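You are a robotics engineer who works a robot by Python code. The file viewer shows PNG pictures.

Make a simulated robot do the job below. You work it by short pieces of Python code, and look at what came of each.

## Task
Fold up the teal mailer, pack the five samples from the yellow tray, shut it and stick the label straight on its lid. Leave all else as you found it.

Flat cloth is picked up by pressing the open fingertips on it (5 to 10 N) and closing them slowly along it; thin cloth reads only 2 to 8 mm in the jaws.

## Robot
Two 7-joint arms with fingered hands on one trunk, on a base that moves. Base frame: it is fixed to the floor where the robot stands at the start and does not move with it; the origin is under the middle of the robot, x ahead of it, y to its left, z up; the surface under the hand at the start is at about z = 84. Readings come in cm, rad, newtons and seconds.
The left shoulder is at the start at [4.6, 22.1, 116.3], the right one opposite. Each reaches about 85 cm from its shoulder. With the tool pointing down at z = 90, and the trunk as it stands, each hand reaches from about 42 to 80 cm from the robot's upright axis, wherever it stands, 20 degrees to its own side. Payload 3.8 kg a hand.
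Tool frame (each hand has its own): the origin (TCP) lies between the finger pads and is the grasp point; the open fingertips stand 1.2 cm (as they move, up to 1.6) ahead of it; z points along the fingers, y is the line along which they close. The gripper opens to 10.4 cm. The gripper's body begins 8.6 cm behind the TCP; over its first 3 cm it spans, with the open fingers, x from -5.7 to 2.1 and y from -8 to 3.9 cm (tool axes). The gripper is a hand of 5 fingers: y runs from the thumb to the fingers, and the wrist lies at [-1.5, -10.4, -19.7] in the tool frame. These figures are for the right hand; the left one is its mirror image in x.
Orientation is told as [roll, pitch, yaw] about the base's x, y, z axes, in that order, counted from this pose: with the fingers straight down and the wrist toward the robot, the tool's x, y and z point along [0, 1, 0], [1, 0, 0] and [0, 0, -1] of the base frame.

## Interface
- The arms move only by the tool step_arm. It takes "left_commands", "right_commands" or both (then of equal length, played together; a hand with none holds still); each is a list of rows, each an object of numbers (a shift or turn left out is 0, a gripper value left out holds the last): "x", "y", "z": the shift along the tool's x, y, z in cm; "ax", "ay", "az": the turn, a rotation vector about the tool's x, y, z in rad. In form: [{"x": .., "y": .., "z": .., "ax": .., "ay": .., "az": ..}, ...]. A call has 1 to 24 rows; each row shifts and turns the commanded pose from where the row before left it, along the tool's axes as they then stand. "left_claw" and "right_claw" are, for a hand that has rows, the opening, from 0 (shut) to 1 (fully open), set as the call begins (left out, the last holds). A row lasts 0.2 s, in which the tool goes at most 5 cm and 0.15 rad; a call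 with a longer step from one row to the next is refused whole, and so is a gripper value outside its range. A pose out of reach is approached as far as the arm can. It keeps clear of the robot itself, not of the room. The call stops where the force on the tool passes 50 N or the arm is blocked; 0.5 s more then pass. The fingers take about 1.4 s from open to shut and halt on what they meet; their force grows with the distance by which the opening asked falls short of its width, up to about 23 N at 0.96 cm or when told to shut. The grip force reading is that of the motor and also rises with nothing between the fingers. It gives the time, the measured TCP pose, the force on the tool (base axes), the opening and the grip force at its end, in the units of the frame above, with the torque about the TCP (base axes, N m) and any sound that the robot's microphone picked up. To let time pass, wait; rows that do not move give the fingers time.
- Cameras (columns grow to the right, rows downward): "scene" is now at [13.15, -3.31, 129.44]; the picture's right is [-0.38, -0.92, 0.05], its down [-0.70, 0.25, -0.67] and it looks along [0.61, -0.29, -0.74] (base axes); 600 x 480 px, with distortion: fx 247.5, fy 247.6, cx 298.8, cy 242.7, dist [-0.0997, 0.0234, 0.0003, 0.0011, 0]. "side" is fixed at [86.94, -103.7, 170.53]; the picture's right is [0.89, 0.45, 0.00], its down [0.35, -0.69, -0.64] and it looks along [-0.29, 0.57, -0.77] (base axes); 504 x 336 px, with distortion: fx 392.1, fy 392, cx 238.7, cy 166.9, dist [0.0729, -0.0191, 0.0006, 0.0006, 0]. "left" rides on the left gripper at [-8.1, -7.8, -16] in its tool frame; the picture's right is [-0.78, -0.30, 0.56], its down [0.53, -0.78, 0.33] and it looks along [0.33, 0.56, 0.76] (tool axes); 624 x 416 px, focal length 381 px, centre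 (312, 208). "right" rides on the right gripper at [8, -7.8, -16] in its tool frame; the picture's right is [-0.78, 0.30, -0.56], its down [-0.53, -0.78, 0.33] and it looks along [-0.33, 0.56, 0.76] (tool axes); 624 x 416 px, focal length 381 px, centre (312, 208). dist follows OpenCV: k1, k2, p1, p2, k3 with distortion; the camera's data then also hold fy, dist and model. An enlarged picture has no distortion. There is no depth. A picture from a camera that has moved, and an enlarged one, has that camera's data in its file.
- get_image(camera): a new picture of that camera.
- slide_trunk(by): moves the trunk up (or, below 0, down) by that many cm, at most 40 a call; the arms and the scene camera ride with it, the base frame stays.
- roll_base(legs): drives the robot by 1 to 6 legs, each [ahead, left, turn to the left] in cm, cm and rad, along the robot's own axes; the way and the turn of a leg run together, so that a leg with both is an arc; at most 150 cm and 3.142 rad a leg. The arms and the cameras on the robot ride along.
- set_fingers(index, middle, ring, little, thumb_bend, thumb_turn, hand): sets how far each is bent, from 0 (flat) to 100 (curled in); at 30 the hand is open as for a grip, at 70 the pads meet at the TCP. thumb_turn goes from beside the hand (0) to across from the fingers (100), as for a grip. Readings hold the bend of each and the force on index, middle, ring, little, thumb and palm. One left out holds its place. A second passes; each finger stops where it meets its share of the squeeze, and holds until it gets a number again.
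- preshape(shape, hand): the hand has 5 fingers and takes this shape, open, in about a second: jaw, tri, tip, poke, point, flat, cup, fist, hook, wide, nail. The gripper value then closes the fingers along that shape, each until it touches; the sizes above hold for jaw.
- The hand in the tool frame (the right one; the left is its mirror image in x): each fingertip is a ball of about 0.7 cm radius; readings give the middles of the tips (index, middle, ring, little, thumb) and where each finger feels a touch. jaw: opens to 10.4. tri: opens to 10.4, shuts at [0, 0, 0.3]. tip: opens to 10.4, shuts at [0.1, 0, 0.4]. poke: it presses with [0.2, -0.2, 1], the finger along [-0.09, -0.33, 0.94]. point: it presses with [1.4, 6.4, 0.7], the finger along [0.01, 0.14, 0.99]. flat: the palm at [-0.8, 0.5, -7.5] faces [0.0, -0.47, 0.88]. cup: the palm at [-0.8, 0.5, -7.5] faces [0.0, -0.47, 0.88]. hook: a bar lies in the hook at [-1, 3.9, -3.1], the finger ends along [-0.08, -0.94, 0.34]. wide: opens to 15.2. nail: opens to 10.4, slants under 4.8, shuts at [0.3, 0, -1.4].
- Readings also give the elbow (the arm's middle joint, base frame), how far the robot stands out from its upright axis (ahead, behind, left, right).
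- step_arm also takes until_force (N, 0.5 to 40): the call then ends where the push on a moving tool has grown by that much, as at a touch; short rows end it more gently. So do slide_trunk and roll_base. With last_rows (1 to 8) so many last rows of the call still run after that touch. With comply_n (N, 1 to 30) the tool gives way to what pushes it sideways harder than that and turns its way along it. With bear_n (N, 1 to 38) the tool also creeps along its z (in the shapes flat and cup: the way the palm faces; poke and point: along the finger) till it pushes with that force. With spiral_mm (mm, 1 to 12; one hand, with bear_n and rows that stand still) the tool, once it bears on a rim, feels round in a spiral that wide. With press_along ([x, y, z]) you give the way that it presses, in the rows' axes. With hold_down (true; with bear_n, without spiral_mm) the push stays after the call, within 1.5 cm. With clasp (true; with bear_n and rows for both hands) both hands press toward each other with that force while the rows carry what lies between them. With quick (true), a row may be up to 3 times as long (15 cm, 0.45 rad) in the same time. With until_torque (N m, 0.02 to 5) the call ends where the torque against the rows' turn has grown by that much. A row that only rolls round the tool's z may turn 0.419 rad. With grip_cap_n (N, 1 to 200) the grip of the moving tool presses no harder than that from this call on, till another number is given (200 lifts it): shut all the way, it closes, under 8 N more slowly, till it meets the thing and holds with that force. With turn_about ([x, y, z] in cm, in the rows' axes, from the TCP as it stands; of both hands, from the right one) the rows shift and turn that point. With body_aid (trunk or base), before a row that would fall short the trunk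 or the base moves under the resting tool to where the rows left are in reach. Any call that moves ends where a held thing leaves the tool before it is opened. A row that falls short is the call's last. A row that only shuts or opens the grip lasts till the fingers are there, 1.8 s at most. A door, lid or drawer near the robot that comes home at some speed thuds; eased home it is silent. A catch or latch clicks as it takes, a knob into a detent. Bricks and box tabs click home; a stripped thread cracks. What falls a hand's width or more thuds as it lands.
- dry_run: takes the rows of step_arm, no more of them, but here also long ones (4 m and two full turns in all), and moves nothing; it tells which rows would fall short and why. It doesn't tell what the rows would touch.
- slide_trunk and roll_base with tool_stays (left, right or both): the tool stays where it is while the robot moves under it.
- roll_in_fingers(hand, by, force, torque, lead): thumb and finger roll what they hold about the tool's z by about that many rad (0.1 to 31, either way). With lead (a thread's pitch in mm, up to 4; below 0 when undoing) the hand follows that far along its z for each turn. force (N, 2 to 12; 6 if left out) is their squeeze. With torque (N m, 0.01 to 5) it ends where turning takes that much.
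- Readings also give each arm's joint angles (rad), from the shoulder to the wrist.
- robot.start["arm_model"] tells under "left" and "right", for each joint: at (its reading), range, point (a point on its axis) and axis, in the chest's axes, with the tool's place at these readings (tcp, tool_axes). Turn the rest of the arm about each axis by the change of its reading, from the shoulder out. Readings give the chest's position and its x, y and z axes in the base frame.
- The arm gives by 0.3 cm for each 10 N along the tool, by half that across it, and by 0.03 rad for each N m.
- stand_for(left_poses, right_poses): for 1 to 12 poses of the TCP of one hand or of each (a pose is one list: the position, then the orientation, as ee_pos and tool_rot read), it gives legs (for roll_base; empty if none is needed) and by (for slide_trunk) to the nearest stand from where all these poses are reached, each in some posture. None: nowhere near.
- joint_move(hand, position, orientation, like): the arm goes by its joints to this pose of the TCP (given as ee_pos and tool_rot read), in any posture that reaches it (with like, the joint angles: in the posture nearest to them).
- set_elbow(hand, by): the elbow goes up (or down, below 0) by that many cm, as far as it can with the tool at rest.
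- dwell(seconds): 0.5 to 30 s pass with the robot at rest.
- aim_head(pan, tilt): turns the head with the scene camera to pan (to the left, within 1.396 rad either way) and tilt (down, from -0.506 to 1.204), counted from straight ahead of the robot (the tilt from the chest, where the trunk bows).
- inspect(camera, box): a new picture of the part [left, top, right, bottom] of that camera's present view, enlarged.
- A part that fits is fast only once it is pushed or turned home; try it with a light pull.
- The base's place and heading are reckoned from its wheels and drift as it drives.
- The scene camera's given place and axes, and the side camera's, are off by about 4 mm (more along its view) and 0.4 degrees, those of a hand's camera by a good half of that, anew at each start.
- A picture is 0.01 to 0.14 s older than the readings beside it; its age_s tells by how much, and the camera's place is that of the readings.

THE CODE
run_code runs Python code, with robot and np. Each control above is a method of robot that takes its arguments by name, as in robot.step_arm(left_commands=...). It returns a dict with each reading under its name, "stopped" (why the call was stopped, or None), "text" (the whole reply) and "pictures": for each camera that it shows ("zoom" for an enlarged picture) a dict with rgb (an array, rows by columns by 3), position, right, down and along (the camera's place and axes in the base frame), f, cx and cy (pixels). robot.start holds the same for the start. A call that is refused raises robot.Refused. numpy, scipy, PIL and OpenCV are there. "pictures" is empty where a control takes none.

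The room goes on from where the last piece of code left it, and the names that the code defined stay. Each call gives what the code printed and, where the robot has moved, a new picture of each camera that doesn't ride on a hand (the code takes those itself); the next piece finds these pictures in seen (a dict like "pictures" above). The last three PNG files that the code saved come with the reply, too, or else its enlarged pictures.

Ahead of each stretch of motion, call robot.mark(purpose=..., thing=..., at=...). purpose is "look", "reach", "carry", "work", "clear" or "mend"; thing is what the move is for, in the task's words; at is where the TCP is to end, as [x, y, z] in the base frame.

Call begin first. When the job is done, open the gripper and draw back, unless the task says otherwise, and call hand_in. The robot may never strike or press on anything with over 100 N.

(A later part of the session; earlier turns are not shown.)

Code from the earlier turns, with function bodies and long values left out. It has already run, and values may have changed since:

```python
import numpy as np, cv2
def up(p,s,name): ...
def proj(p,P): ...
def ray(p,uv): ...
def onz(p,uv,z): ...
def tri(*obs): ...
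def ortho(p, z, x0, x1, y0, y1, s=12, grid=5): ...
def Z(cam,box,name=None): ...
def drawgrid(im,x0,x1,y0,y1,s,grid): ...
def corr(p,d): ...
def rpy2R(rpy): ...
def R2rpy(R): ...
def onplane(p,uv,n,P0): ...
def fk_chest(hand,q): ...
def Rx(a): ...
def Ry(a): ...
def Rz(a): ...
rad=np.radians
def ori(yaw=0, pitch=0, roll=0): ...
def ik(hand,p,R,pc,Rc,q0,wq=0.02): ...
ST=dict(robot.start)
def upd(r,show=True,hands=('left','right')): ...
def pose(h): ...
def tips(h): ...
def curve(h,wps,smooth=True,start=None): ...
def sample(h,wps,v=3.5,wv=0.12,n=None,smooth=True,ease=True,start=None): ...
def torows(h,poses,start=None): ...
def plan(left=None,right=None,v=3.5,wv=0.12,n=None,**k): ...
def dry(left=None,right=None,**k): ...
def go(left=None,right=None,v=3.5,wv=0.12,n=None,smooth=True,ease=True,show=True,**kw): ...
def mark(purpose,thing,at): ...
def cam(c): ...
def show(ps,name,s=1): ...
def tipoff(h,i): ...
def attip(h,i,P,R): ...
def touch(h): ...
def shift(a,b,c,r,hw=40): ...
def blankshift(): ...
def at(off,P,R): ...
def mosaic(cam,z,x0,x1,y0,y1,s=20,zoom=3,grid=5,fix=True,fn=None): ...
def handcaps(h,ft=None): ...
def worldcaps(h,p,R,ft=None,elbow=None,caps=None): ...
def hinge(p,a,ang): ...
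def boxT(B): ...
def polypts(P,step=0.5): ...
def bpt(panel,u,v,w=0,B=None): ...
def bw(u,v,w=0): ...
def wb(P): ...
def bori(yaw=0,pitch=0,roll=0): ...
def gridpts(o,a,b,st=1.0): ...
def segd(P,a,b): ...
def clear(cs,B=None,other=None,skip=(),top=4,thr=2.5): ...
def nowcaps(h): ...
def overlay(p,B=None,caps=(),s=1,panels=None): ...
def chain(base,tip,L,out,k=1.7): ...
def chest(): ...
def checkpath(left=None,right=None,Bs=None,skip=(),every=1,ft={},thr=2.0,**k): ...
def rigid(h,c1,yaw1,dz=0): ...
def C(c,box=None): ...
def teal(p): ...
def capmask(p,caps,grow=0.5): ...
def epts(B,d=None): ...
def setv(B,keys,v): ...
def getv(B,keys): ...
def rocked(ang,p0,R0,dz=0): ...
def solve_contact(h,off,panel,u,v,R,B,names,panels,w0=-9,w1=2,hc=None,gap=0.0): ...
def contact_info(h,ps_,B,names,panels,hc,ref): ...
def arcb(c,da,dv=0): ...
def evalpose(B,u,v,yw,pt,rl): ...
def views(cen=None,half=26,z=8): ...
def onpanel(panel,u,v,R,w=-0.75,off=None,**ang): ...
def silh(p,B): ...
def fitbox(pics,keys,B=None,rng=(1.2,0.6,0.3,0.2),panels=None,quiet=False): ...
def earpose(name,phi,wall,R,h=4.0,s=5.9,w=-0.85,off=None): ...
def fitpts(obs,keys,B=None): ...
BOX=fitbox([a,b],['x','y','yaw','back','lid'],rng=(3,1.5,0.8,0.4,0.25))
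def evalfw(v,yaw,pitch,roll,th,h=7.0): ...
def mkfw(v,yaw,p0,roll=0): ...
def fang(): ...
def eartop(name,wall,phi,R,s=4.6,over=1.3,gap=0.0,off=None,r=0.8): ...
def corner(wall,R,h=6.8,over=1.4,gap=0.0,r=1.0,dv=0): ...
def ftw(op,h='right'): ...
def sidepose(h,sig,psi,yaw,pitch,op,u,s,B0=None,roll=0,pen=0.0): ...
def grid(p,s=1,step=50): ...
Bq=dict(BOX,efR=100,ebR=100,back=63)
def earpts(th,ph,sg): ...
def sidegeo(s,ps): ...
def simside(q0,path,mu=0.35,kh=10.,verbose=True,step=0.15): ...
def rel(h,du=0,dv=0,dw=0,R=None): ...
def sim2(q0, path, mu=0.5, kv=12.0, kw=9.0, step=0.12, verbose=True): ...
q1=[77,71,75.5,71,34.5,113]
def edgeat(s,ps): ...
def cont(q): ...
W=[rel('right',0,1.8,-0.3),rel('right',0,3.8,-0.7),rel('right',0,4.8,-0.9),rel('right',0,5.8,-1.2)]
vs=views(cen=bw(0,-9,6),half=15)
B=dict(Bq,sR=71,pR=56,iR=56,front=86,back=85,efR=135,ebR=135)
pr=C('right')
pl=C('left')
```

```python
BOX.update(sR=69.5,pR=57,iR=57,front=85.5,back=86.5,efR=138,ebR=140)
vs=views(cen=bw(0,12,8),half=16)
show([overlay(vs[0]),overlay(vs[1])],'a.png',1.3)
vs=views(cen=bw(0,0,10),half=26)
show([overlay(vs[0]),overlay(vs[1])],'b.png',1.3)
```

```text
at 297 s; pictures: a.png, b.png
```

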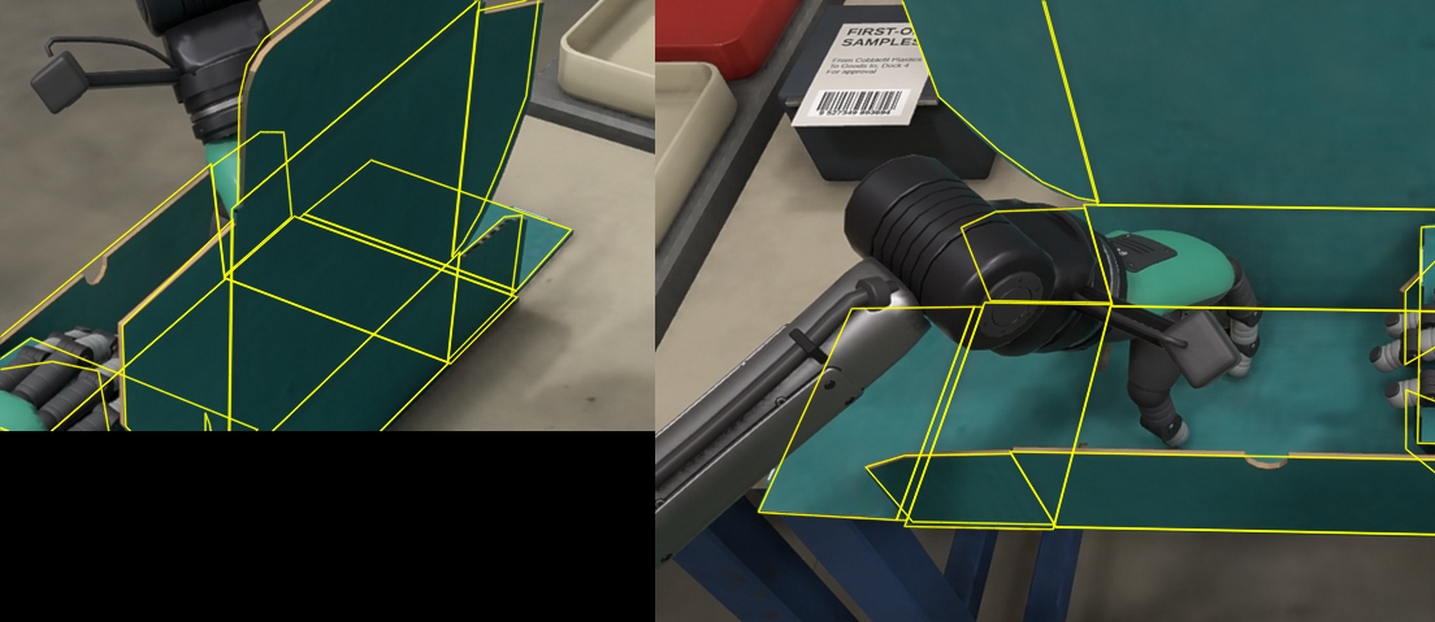

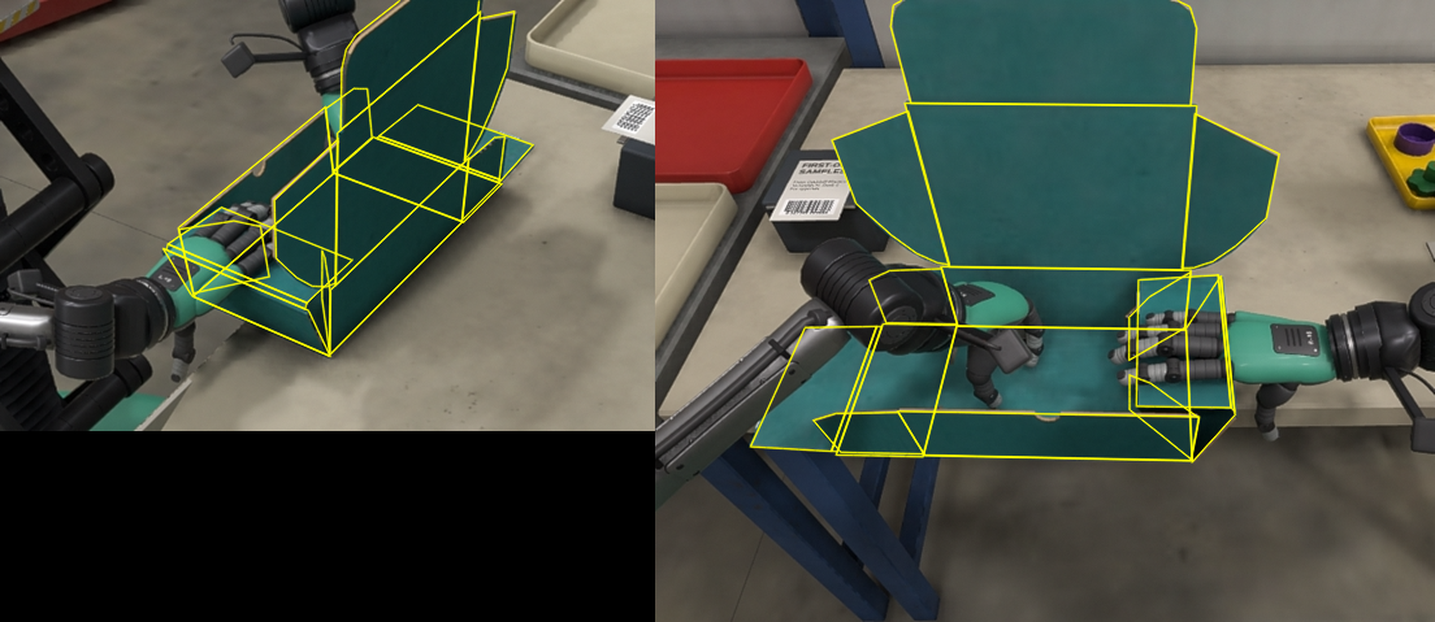

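```python
BOX['front']=86.3
pL,RL=pose('left'); Rl=bori(0,3,0)
WL=[(bw(0.0,6.2,5.5),bori(-21,0,0)),(bw(-1.4,11.5,9.6),bori(-9,2,0)),(bw(-3.4,16.2,11.0),Rl)]
checkpath(left=WL,v=3.5,thr=1.2,skip=('base','table'))
r=dry(left=WL,v=3.5)
if 'short' not in r['text']:
    mark('reach','left ears of the teal mailer',WL[-1][0]-[0,0,1.4])
    r=go(left=WL,v=3.5)
    print(wb(pose('left')[0]),ST['right_force'],ST['right_finger forces'])
    r=upd(robot.set_fingers(hand='left',middle=0,thumb_bend=0))
    print(ST['left_fingertips'],ST['left_bend'],[wb(t).round(1) for t in tips('left')])
    vs=views(cen=bw(0,6,8),half=22)
    show([overlay(vs[0]),overlay(vs[1])],'a.png',1.3)
    pl=C('left'); show([overlay(pl)],'b.png',1.5)
```

```text
6 rows: every row is in reach
left fingertips at the last pose, as now bent (base frame): [[31.0, 8.7, 93.6], [31.3, 10.4, 93.7], [31.5, 12.1, 94.1], [31.8, 13.4, 95.3], [25.1, 9.9, 93.6]]
t 298.9 stopped: None {'right_touch': [[1.31, 8.55, -2.69], None, [-3.18, 8.28, -2.79], [-5.11, 7.46, -3.34], None], "left joints allow a turn about the tool's z of": [3.665, -0.873]}
  left [28.01, 9.79, 94.09] [ 0.7 -1.5 -5.7] F [0.4, 0.2, 0.9] w 4.67 ff [0.0, 0.0, 0.0, 0.1, 0.1, 0.1] elb [ -6.  34. 104.]
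  off target left [-0.1   0.35 -1.26]
[-3.537 16.538  9.74 ] [1.3, 0.4, 12.9] [5.3, 0.1, 0.5, 5.6, 0.0, 1.0]
t 301.1 stopped: None {'left_mean force': [-0.09, -0.1, 0.01], 'right_mean force': [-0.37, -0.07, 12.11], 'right_touch': [[1.19, 8.48, -2.76], None, None, [-5.05, 6.12, -4.21], None]}
  left [28.13, 9.97, 94.01] [ 0.8 -1.5 -5.8] F [-0.4, 0.1, -0.1] w 9.24 ff [0.1, 0.0, 0.0, 0.0, 0.0, 0.1] elb [ -6.  34. 104.]
  right [25.02, -19.75, 85.27] [ -0.9 -31.7  84.6] F [0.7, -0.5, 12.5] w 16.49 ff [1.8, 0.0, 0.2, 9.8, 0.1, 0.7] elb [ -6. -50. 102.]
[[-0.65, 3.17, 0.41], [1.1, 10.08, -1.5], [2.84, 3.11, -0.03], [4.19, 3.31, -1.24], [0.78, -7.6, -0.61]] [52.0, 4.0, 52.0, 52.0, 5.0, 100.0] [array([-0.3, 16.1,  9.3]), array([ 6.6, 17.8, 11.4]), array([-0.3, 19.6,  9.8]), array([-0.2, 20.9, 11. ]), array([-11. ,  17.5,  10.1])]
at 301 s; pictures: scene, side, a.png, b.png
```

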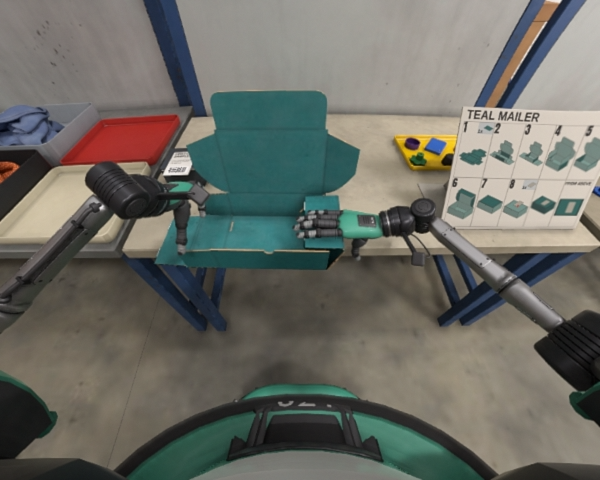

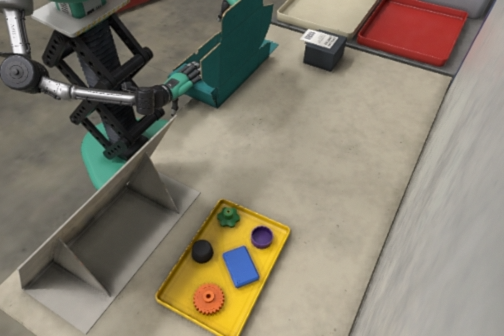

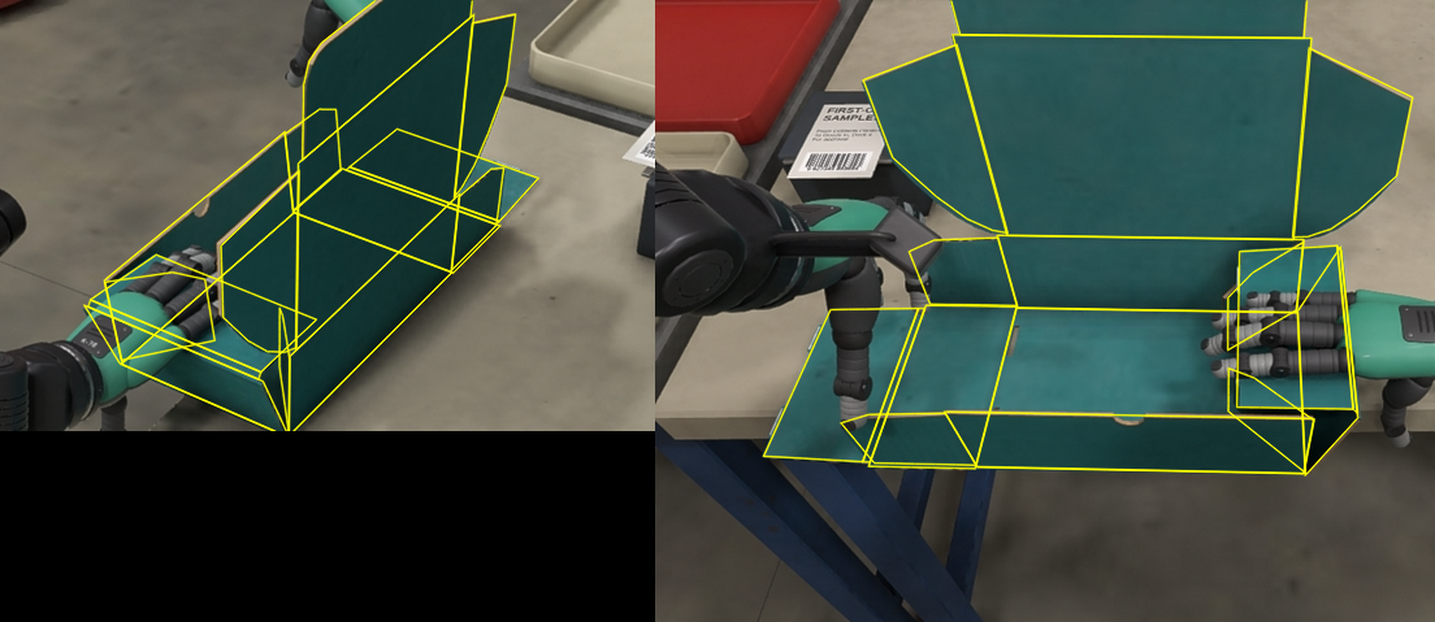

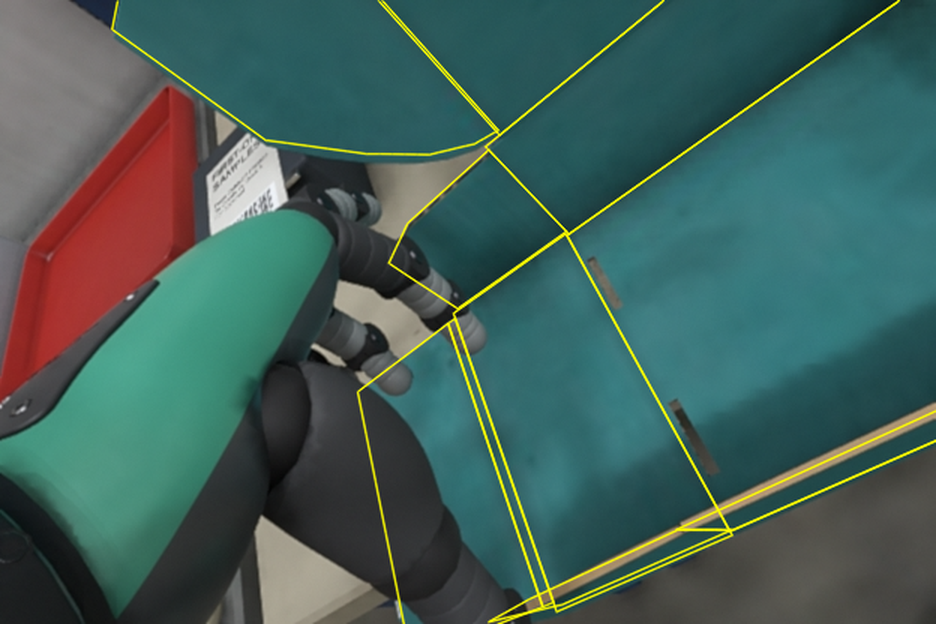

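```python
W=[(bw(-2.4,15.9,6.1),bori(0,3,0))]
mark('reach','left ears of the teal mailer',W[-1][0])
r=go(left=W,v=1.8)
print(ST['left_fingertips'],ST['left_bend'],[wb(t).round(2) for t in tips('left')],touch('left'))
```

```text
t 302.5 stopped: stopped in row 3 (right hand): the held thing left the tool; the commanded pose is now the measured one {'left_touch': [None, None, None, None, [0.33, -6.35, -1.74]], 'right_touch': [None, None, [-3.01, 8.01, -2.75], None, None], "left joints allow a turn about the tool's z of": [3.665, -1.047], 'stopped in row 3 (right hand)': 'the held thing left the tool; the commanded pose is now the measured one'}
  left [29.05, 8.72, 90.37] [ 0.  -2.5 -5.9] F [-1.3, 0.8, 1.2] w 9.66 ff [0.0, 0.0, 0.0, 0.2, 1.0, 0.0] elb [ -6.  33. 103.]
  off target left [-0.03 -0.32 -0.08]
[[-0.65, 3.17, 0.41], [1.1, 10.57, -1.89], [2.84, 3.11, -0.03], [4.19, 3.31, -1.24], [0.63, -7.89, -0.87]] [52.0, 0.0, 52.0, 52.0, 0.0, 99.0] [array([ 0.79, 14.92,  5.75]), array([ 8.08, 16.64,  8.37]), array([ 0.72, 18.41,  6.19]), array([ 0.87, 19.76,  7.4 ]), array([-10.31,  16.24,   6.54])] {4: ([22.7, 9.71, 91.83], [1.46, -0.45, 0.94])}
at 303 s; pictures: scene, side
```

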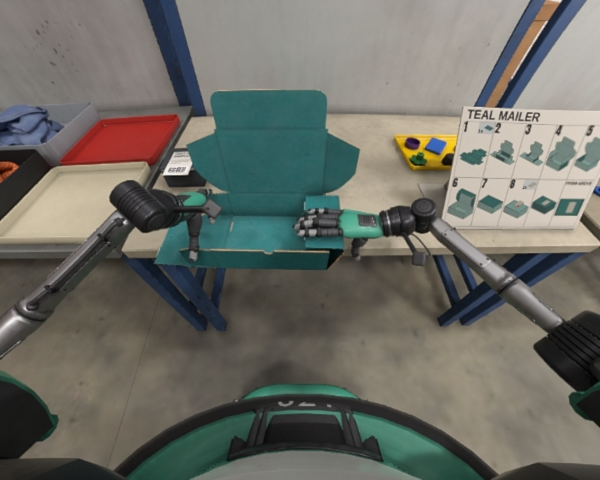

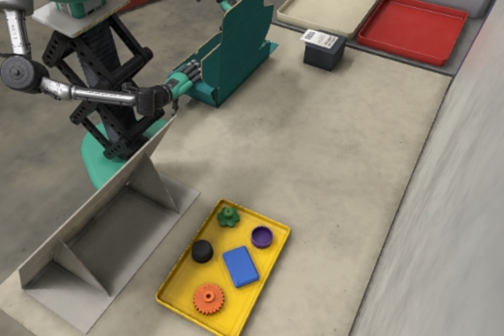

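```python
print(ST['right_force'],ST['right_finger forces'],ST['right_bend'],wb(pose('right')[0]),[wb(t).round(1) for t in tips('right')],touch('right'))
print(ST['text'][:600])
vs=views(cen=bw(0,2,8),half=24)
show([overlay(vs[0]),overlay(vs[1])],'a.png',1.3)
vs=views(cen=bw(0,-9,6),half=13); show(vs,'b.png',1.3)
pl=C('left'); pr=C('right'); show([overlay(pl),overlay(pr)],'c.png',1.15)
```

```text
[0.2, -0.6, 1.8] [0.1, 0.0, 2.5, 0.0, 0.1, 0.1] [0.0, 5.0, 3.0, 0.0, 0.0, 100.0] [ -3.633 -13.017   1.04 ] [array([-4.9, -6.2,  8.7]), array([-2.6, -5.5,  7.9]), array([-0.7, -6.1,  7.8]), array([ 1.6, -8.5,  8.7]), array([ -3.6, -20.8,  -2.1])] {2: ([28.43, -14.66, 92.05], [-0.19, -1.59, -0.13])}
clock: 302.5
left_ee_pos: [29.05, 8.72, 90.37]
left_tool_rot: [0.0, -0.044, -0.103]
left_force: [-1.3, 0.8, 1.2]
left_moment: [0.01, 0.01, 0.0]
left_gripper_width: 9.66
left_grasp_force: 0.5
left_shape: fingers
left_bend: [52.0, 0.0, 52.0, 52.0, 0.0, 99.0]
left_finger forces: [0.0, 0.0, 0.0, 0.2, 1.0, 0.0]
left_fingertips: [[-0.65, 3.17, 0.41], [1.1, 10.57, -1.89], [2.84, 3.11, -0.03], [4.19, 3.31, -1.24], [0.63, -7.89, -0.87]]
left_touch: [-, -, -, -, [0.33, -6.35, -1.74]]
left_joint angles: [0.309, 0.867, -0.435, 2.14, 0.483, -1.292, 0.702]
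left_elbow: [-6.31, 32.86, 103.26]
right_ee_pos: [2
at 303 s; pictures: a.png, b.png, c.png
```

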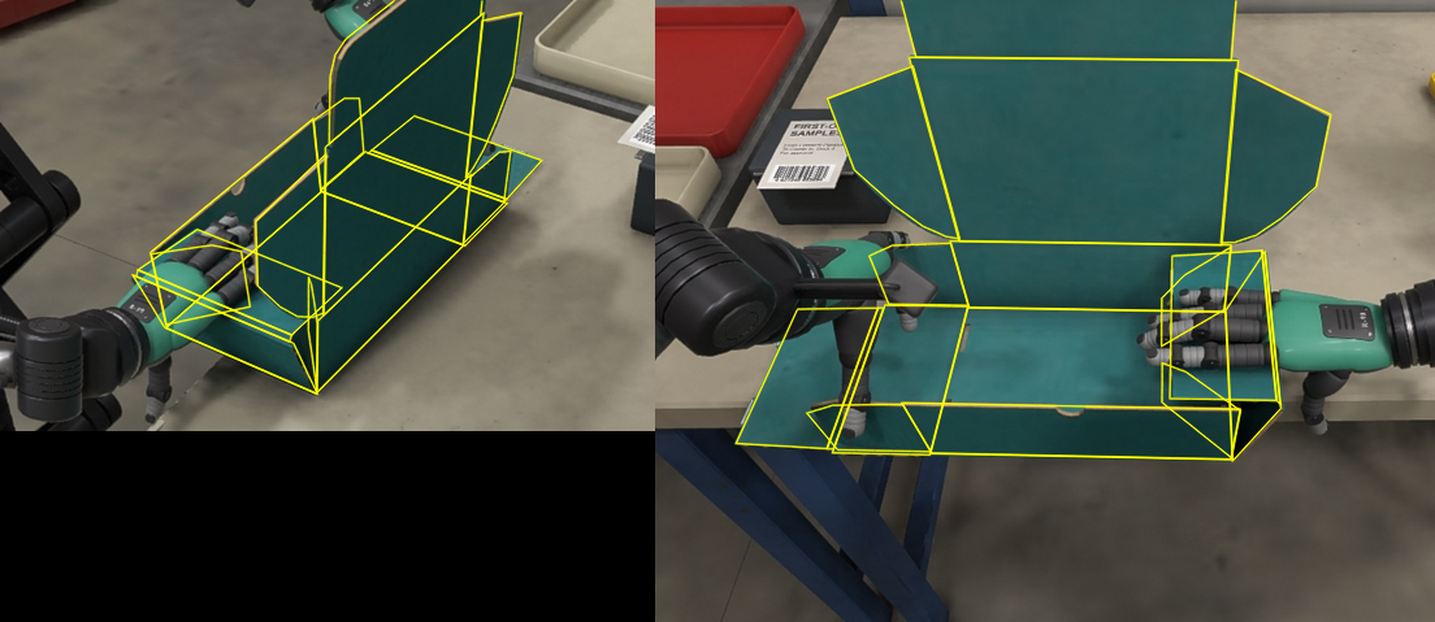

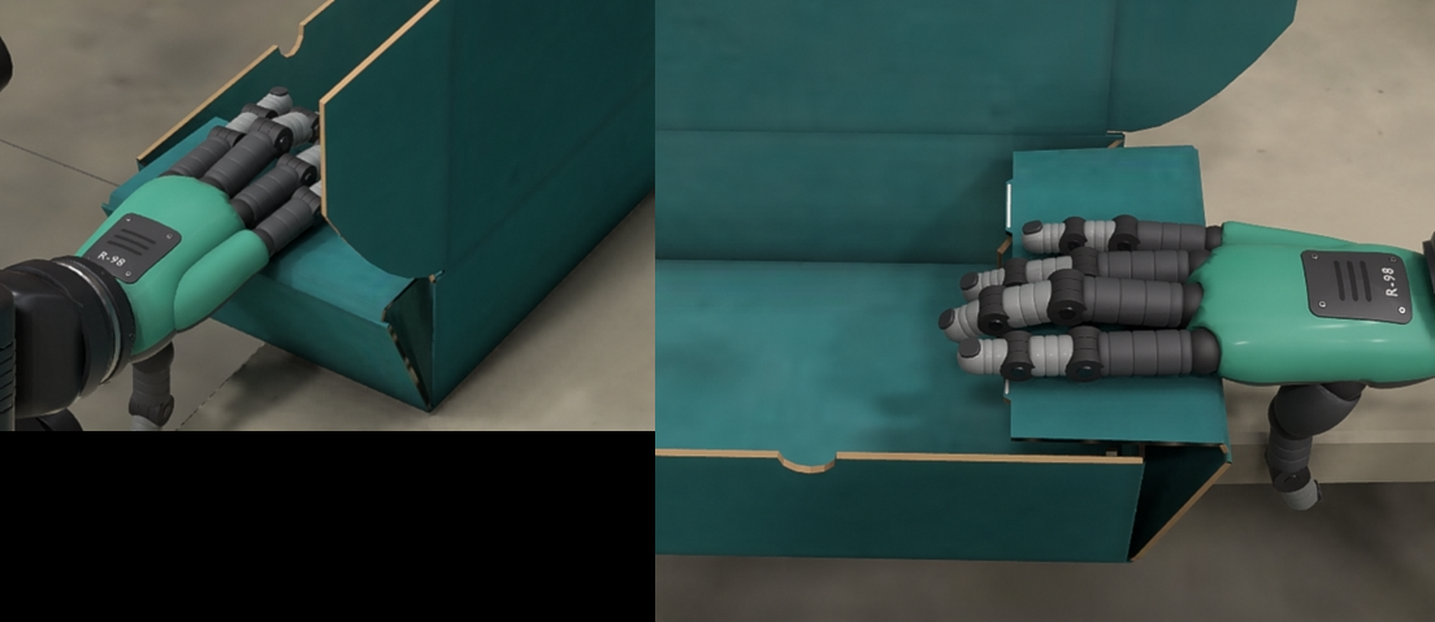

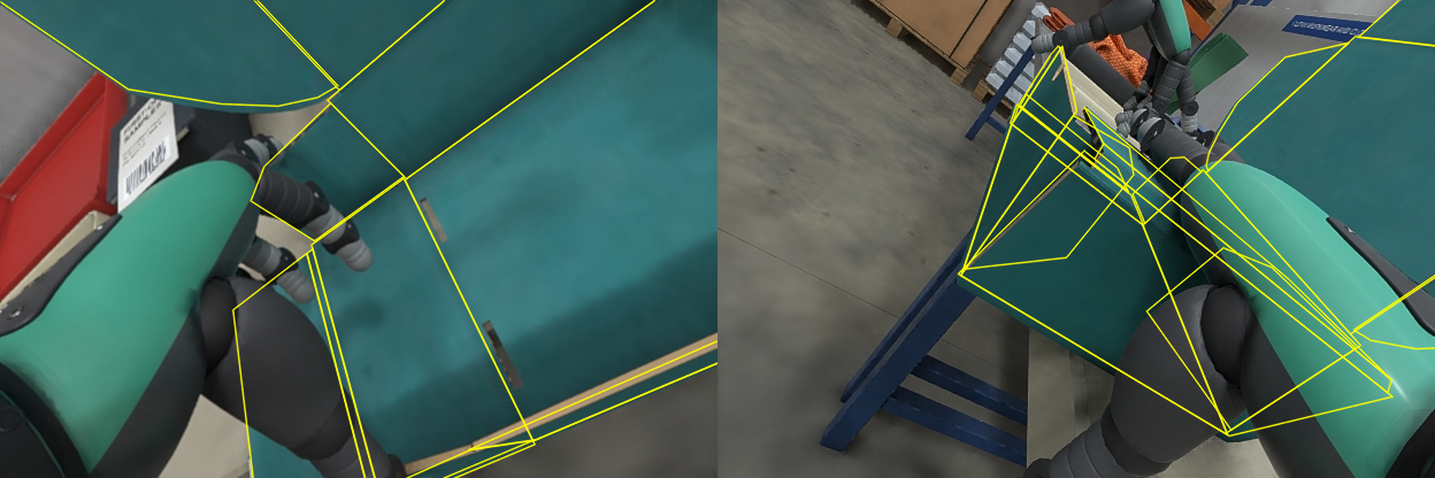

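```python
mark('work','right inner wall of the teal mailer',rel('right',0,0,-0.9)[0])
r=go(right=[rel('right',0,0,-0.9)],n=3,ease=False); print(touch('right'),ST['right_bend'],ST['left_finger forces'])
vs=views(cen=bw(0,2,8),half=24)
show([overlay(vs[0]),overlay(vs[1])],'a.png',1.3)
vs=views(cen=bw(0,15,6),half=13); show([overlay(vs[0]),overlay(vs[1])],'b.png',1.3)
```

```text
t 303.7 stopped: None {'left_touch': [None, None, None, None, [-0.08, -6.18, -1.72]], 'right_touch': [[1.13, 8.45, -2.64], None, None, [-5.29, 7.51, -3.29], None], "right joints allow a turn about the tool's z of": [0.698, -1.92]}
  right [24.95, -19.52, 85.12] [ -1.7 -33.   85.7] F [-1.6, 0.4, 15.4] w 16.31 ff [4.3, 0.0, 0.0, 6.7, 0.1, 4.3] elb [ -6. -49. 101.]
  off target right [-0.03  0.09  0.63]
{0: ([24.18, -13.78, 91.91], [-0.17, -0.98, -0.23]), 3: ([30.46, -15.5, 92.1], [0.07, 0.12, -0.26])} [2.0, 5.0, 2.0, 0.0, 0.0, 100.0] [0.0, 0.0, 0.0, 0.0, 1.8, 0.0]
at 304 s; pictures: scene, side, a.png, b.png
```

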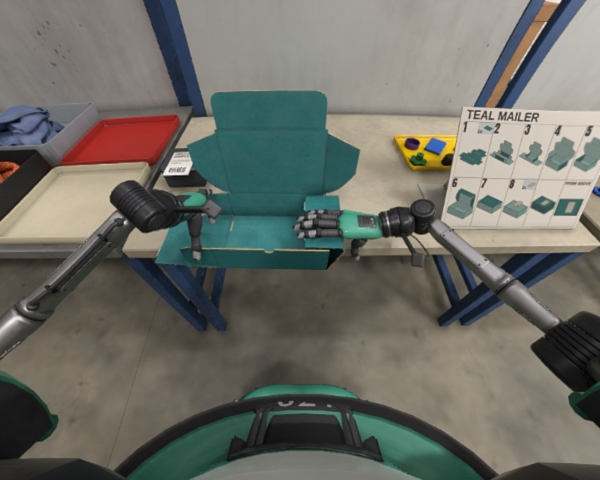

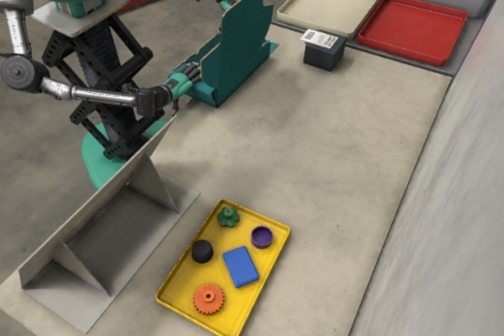

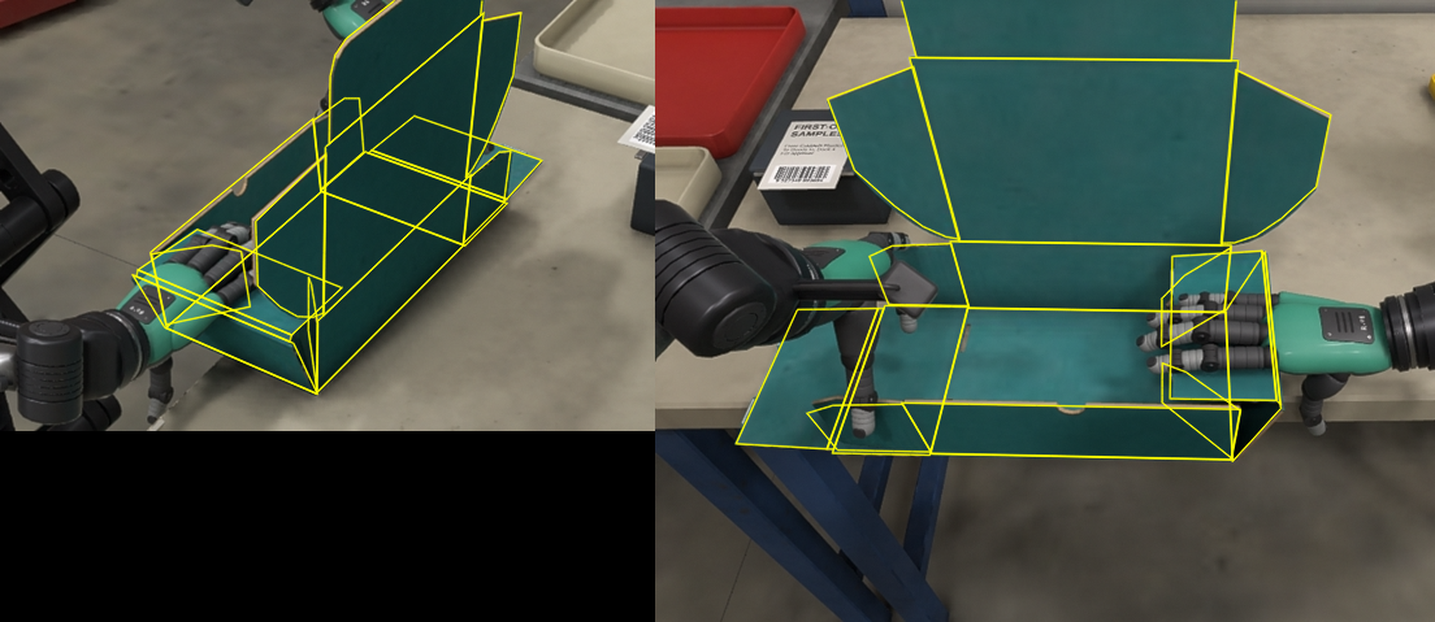

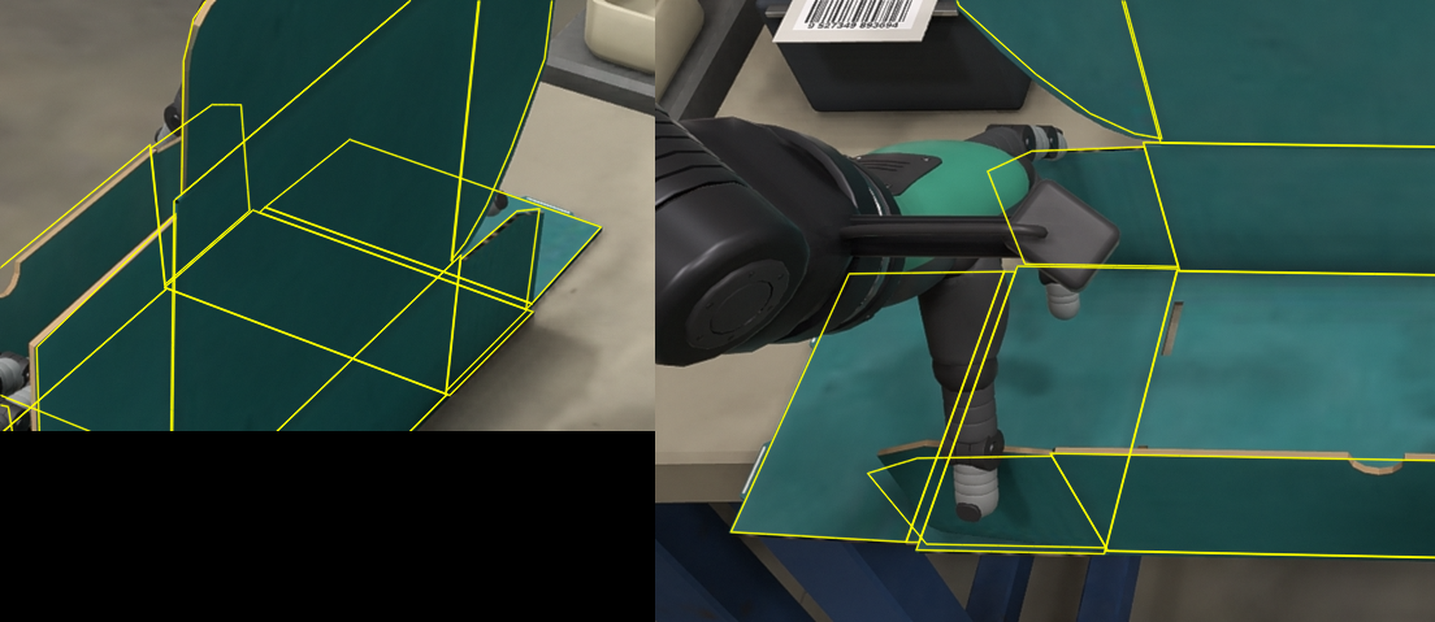

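```python
T=[wb(t) for t in tips('left')]; print(T[1].round(2),T[4].round(2),ST['left_fingertips'],ST['left_bend'])
MO=tipoff('left',1); TO=tipoff('left',4)
def span(mid,wth,yaw=0):
    best=min(np.arange(-10,10,0.1),key=lambda pt:abs((bori(yaw,pt,0)@(TO-MO))[2]+mid[2]-wth))
    return at(MO,bw(*mid),bori(yaw,best,0))
W=[span((8.8,16.6,9.0),T[4][2]+0.4),span((10.0,16.6,8.8),T[4][2]+0.55),span((10.15,16.6,7.85),T[4][2]+0.55)]
print([wb(p+R@TO).round(2) for p,R in W])
mark('reach','left ears of the teal mailer',W[-1][0])
r=go(left=W,v=0.7)
print([wb(t).round(2) for t in tips('left')],touch('left'),ST['right_force'],ST['right_finger forces'])
vs=views(cen=bw(0,14,6),half=13); show([overlay(vs[0]),overlay(vs[1])],'a.png',1.3)
pl=C('left'); show([overlay(pl)],'b.png',1.5)
```

```text
[ 7.96 16.56  8.41] [-10.21  15.61   6.33] [[-0.65, 3.17, 0.41], [1.1, 10.57, -1.89], [2.84, 3.11, -0.03], [4.19, 3.31, -1.24], [0.07, -7.67, -0.64]] [52.0, 0.0, 52.0, 52.0, 7.0, 97.0]
[array([-9.34, 15.57,  6.73]), array([-8.18, 15.57,  6.88]), array([-8.11, 15.57,  6.89])]
t 305.4 stopped: None {'left_touch': [None, None, None, None, [0.04, -6.82, -1.23]], 'right_touch': [[1.07, 8.47, -2.58], None, None, [-5.16, 6.01, -4.1], None], "left joints allow a turn about the tool's z of": [3.491, -1.047]}
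  left [30.85, 8.48, 90.58] [-0.1  0.7 -5.7] F [-1.0, 1.2, 0.2] w 9.54 ff [0.1, 0.1, 0.1, 0.1, 2.1, 0.0] elb [ -4.  31. 102.]
[array([ 2.58, 14.87,  5.78]), array([10.01, 16.63,  7.98]), array([ 2.53, 18.36,  6.21]), array([ 2.74, 19.71,  7.42]), array([-8.43, 15.74,  7.17])] {4: ([24.08, 9.19, 91.9], [1.02, -0.28, 0.38])} [0.1, 2.1, 17.0] [5.4, 0.0, 0.0, 9.5, 0.0, 1.7]
at 306 s; pictures: scene, side, a.png, b.png
```

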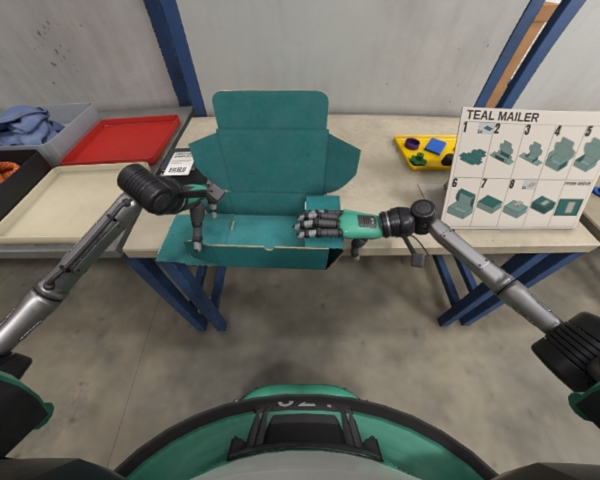

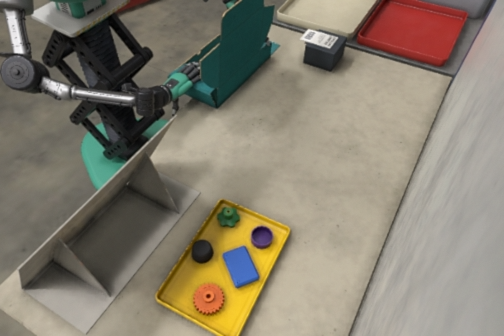

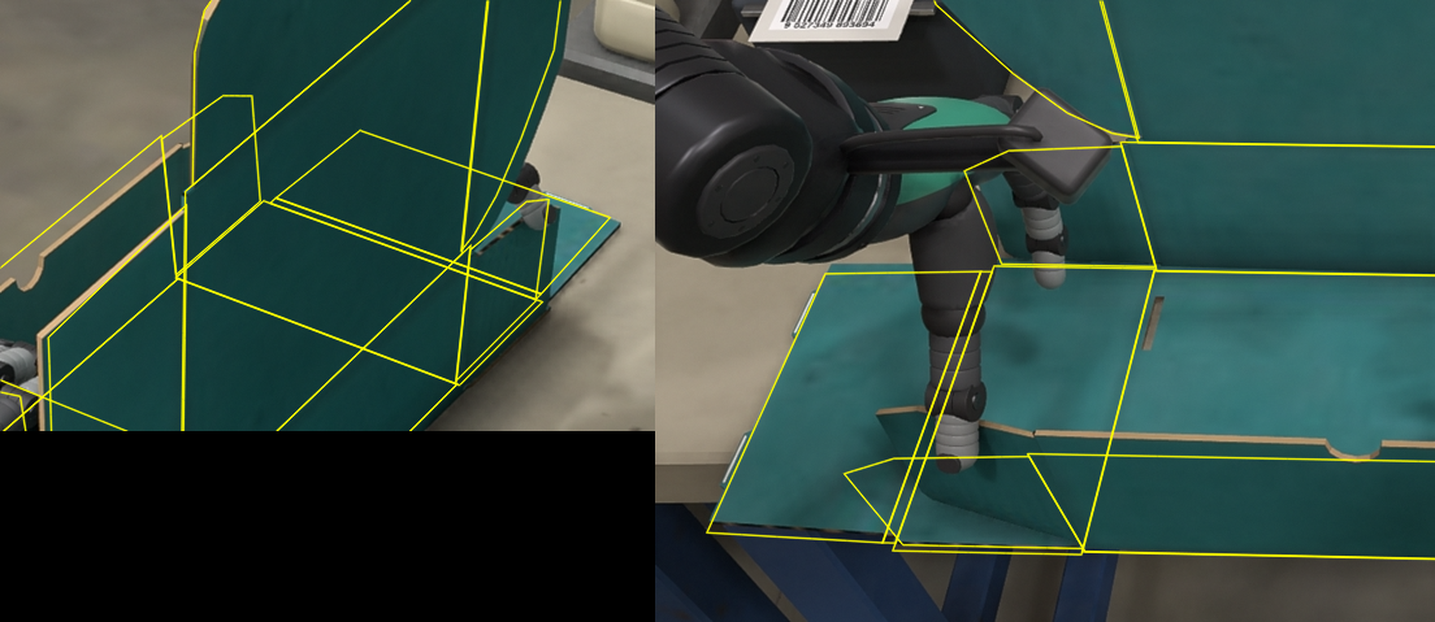

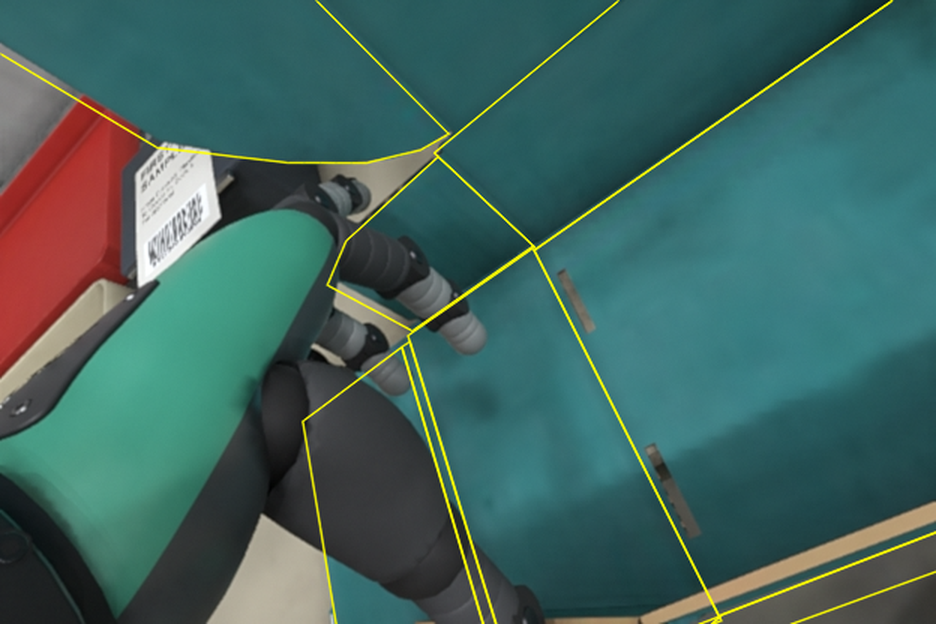

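```python
mark('work','front and back walls of the teal mailer',pose('left')[0])
r=upd(robot.set_fingers(hand='left',middle=13))
print([wb(t).round(2) for t in tips('left')],ST['left_bend'],touch('left'))
BOX['yaw']-=rad(0.5); BOX['c']=BOX['c']+Rz(BOX['yaw'])@np.array([0.08,0,0])
BOX.update(front=92,back=91,efL=18,ebL=16,efR=88,ebR=88)
vs=views(cen=bw(0,0,8),half=25); show([overlay(vs[0]),overlay(vs[1])],'a.png',1.3)
vs=views(cen=bw(0,-9,6),half=13); show(vs,'b.png',1.3)
pl=C('left'); pr=C('right'); show([overlay(pl),overlay(pr)],'c.png',1.15)
```

```text
t 306.8 stopped: None {'left_mean force': [-0.86, 0.53, 2.59], 'left_touch': [None, [0.85, 7.84, -1.29], None, None, [-0.14, -6.73, -1.08]], 'right_mean force': [-0.37, 1.74, 15.81], 'right_touch': [[1.12, 8.53, -2.52], None, None, [-5.23, 6.09, -4.13], None]}
  left [31.02, 8.59, 90.56] [-0.2  0.6 -5.6] F [0.2, -0.2, 2.5] w 9.35 ff [0.0, 1.7, 0.1, 0.1, 2.7, 0.1] elb [ -4.  31. 102.]
  right [25.08, -19.61, 85.23] [ -1.9 -33.2  85.4] F [-0.4, 0.9, 15.0] w 16.25 ff [4.8, 0.0, 0.0, 9.3, 0.0, 2.0] elb [ -6. -50. 101.]
[array([ 2.74, 15.  ,  5.77]), array([ 8.3 , 16.78,  6.46]), array([ 2.68, 18.49,  6.2 ]), array([ 2.89, 19.84,  7.4 ]), array([-8.12, 15.85,  7.08])] [52.0, 13.0, 52.0, 52.0, 0.0, 97.0] {1: ([38.92, 8.67, 91.76], [-0.89, -0.18, 0.95]), 4: ([24.32, 9.11, 91.71], [0.94, -0.45, 0.28])}
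at 307 s; pictures: scene, side, a.png, b.png, c.png
```

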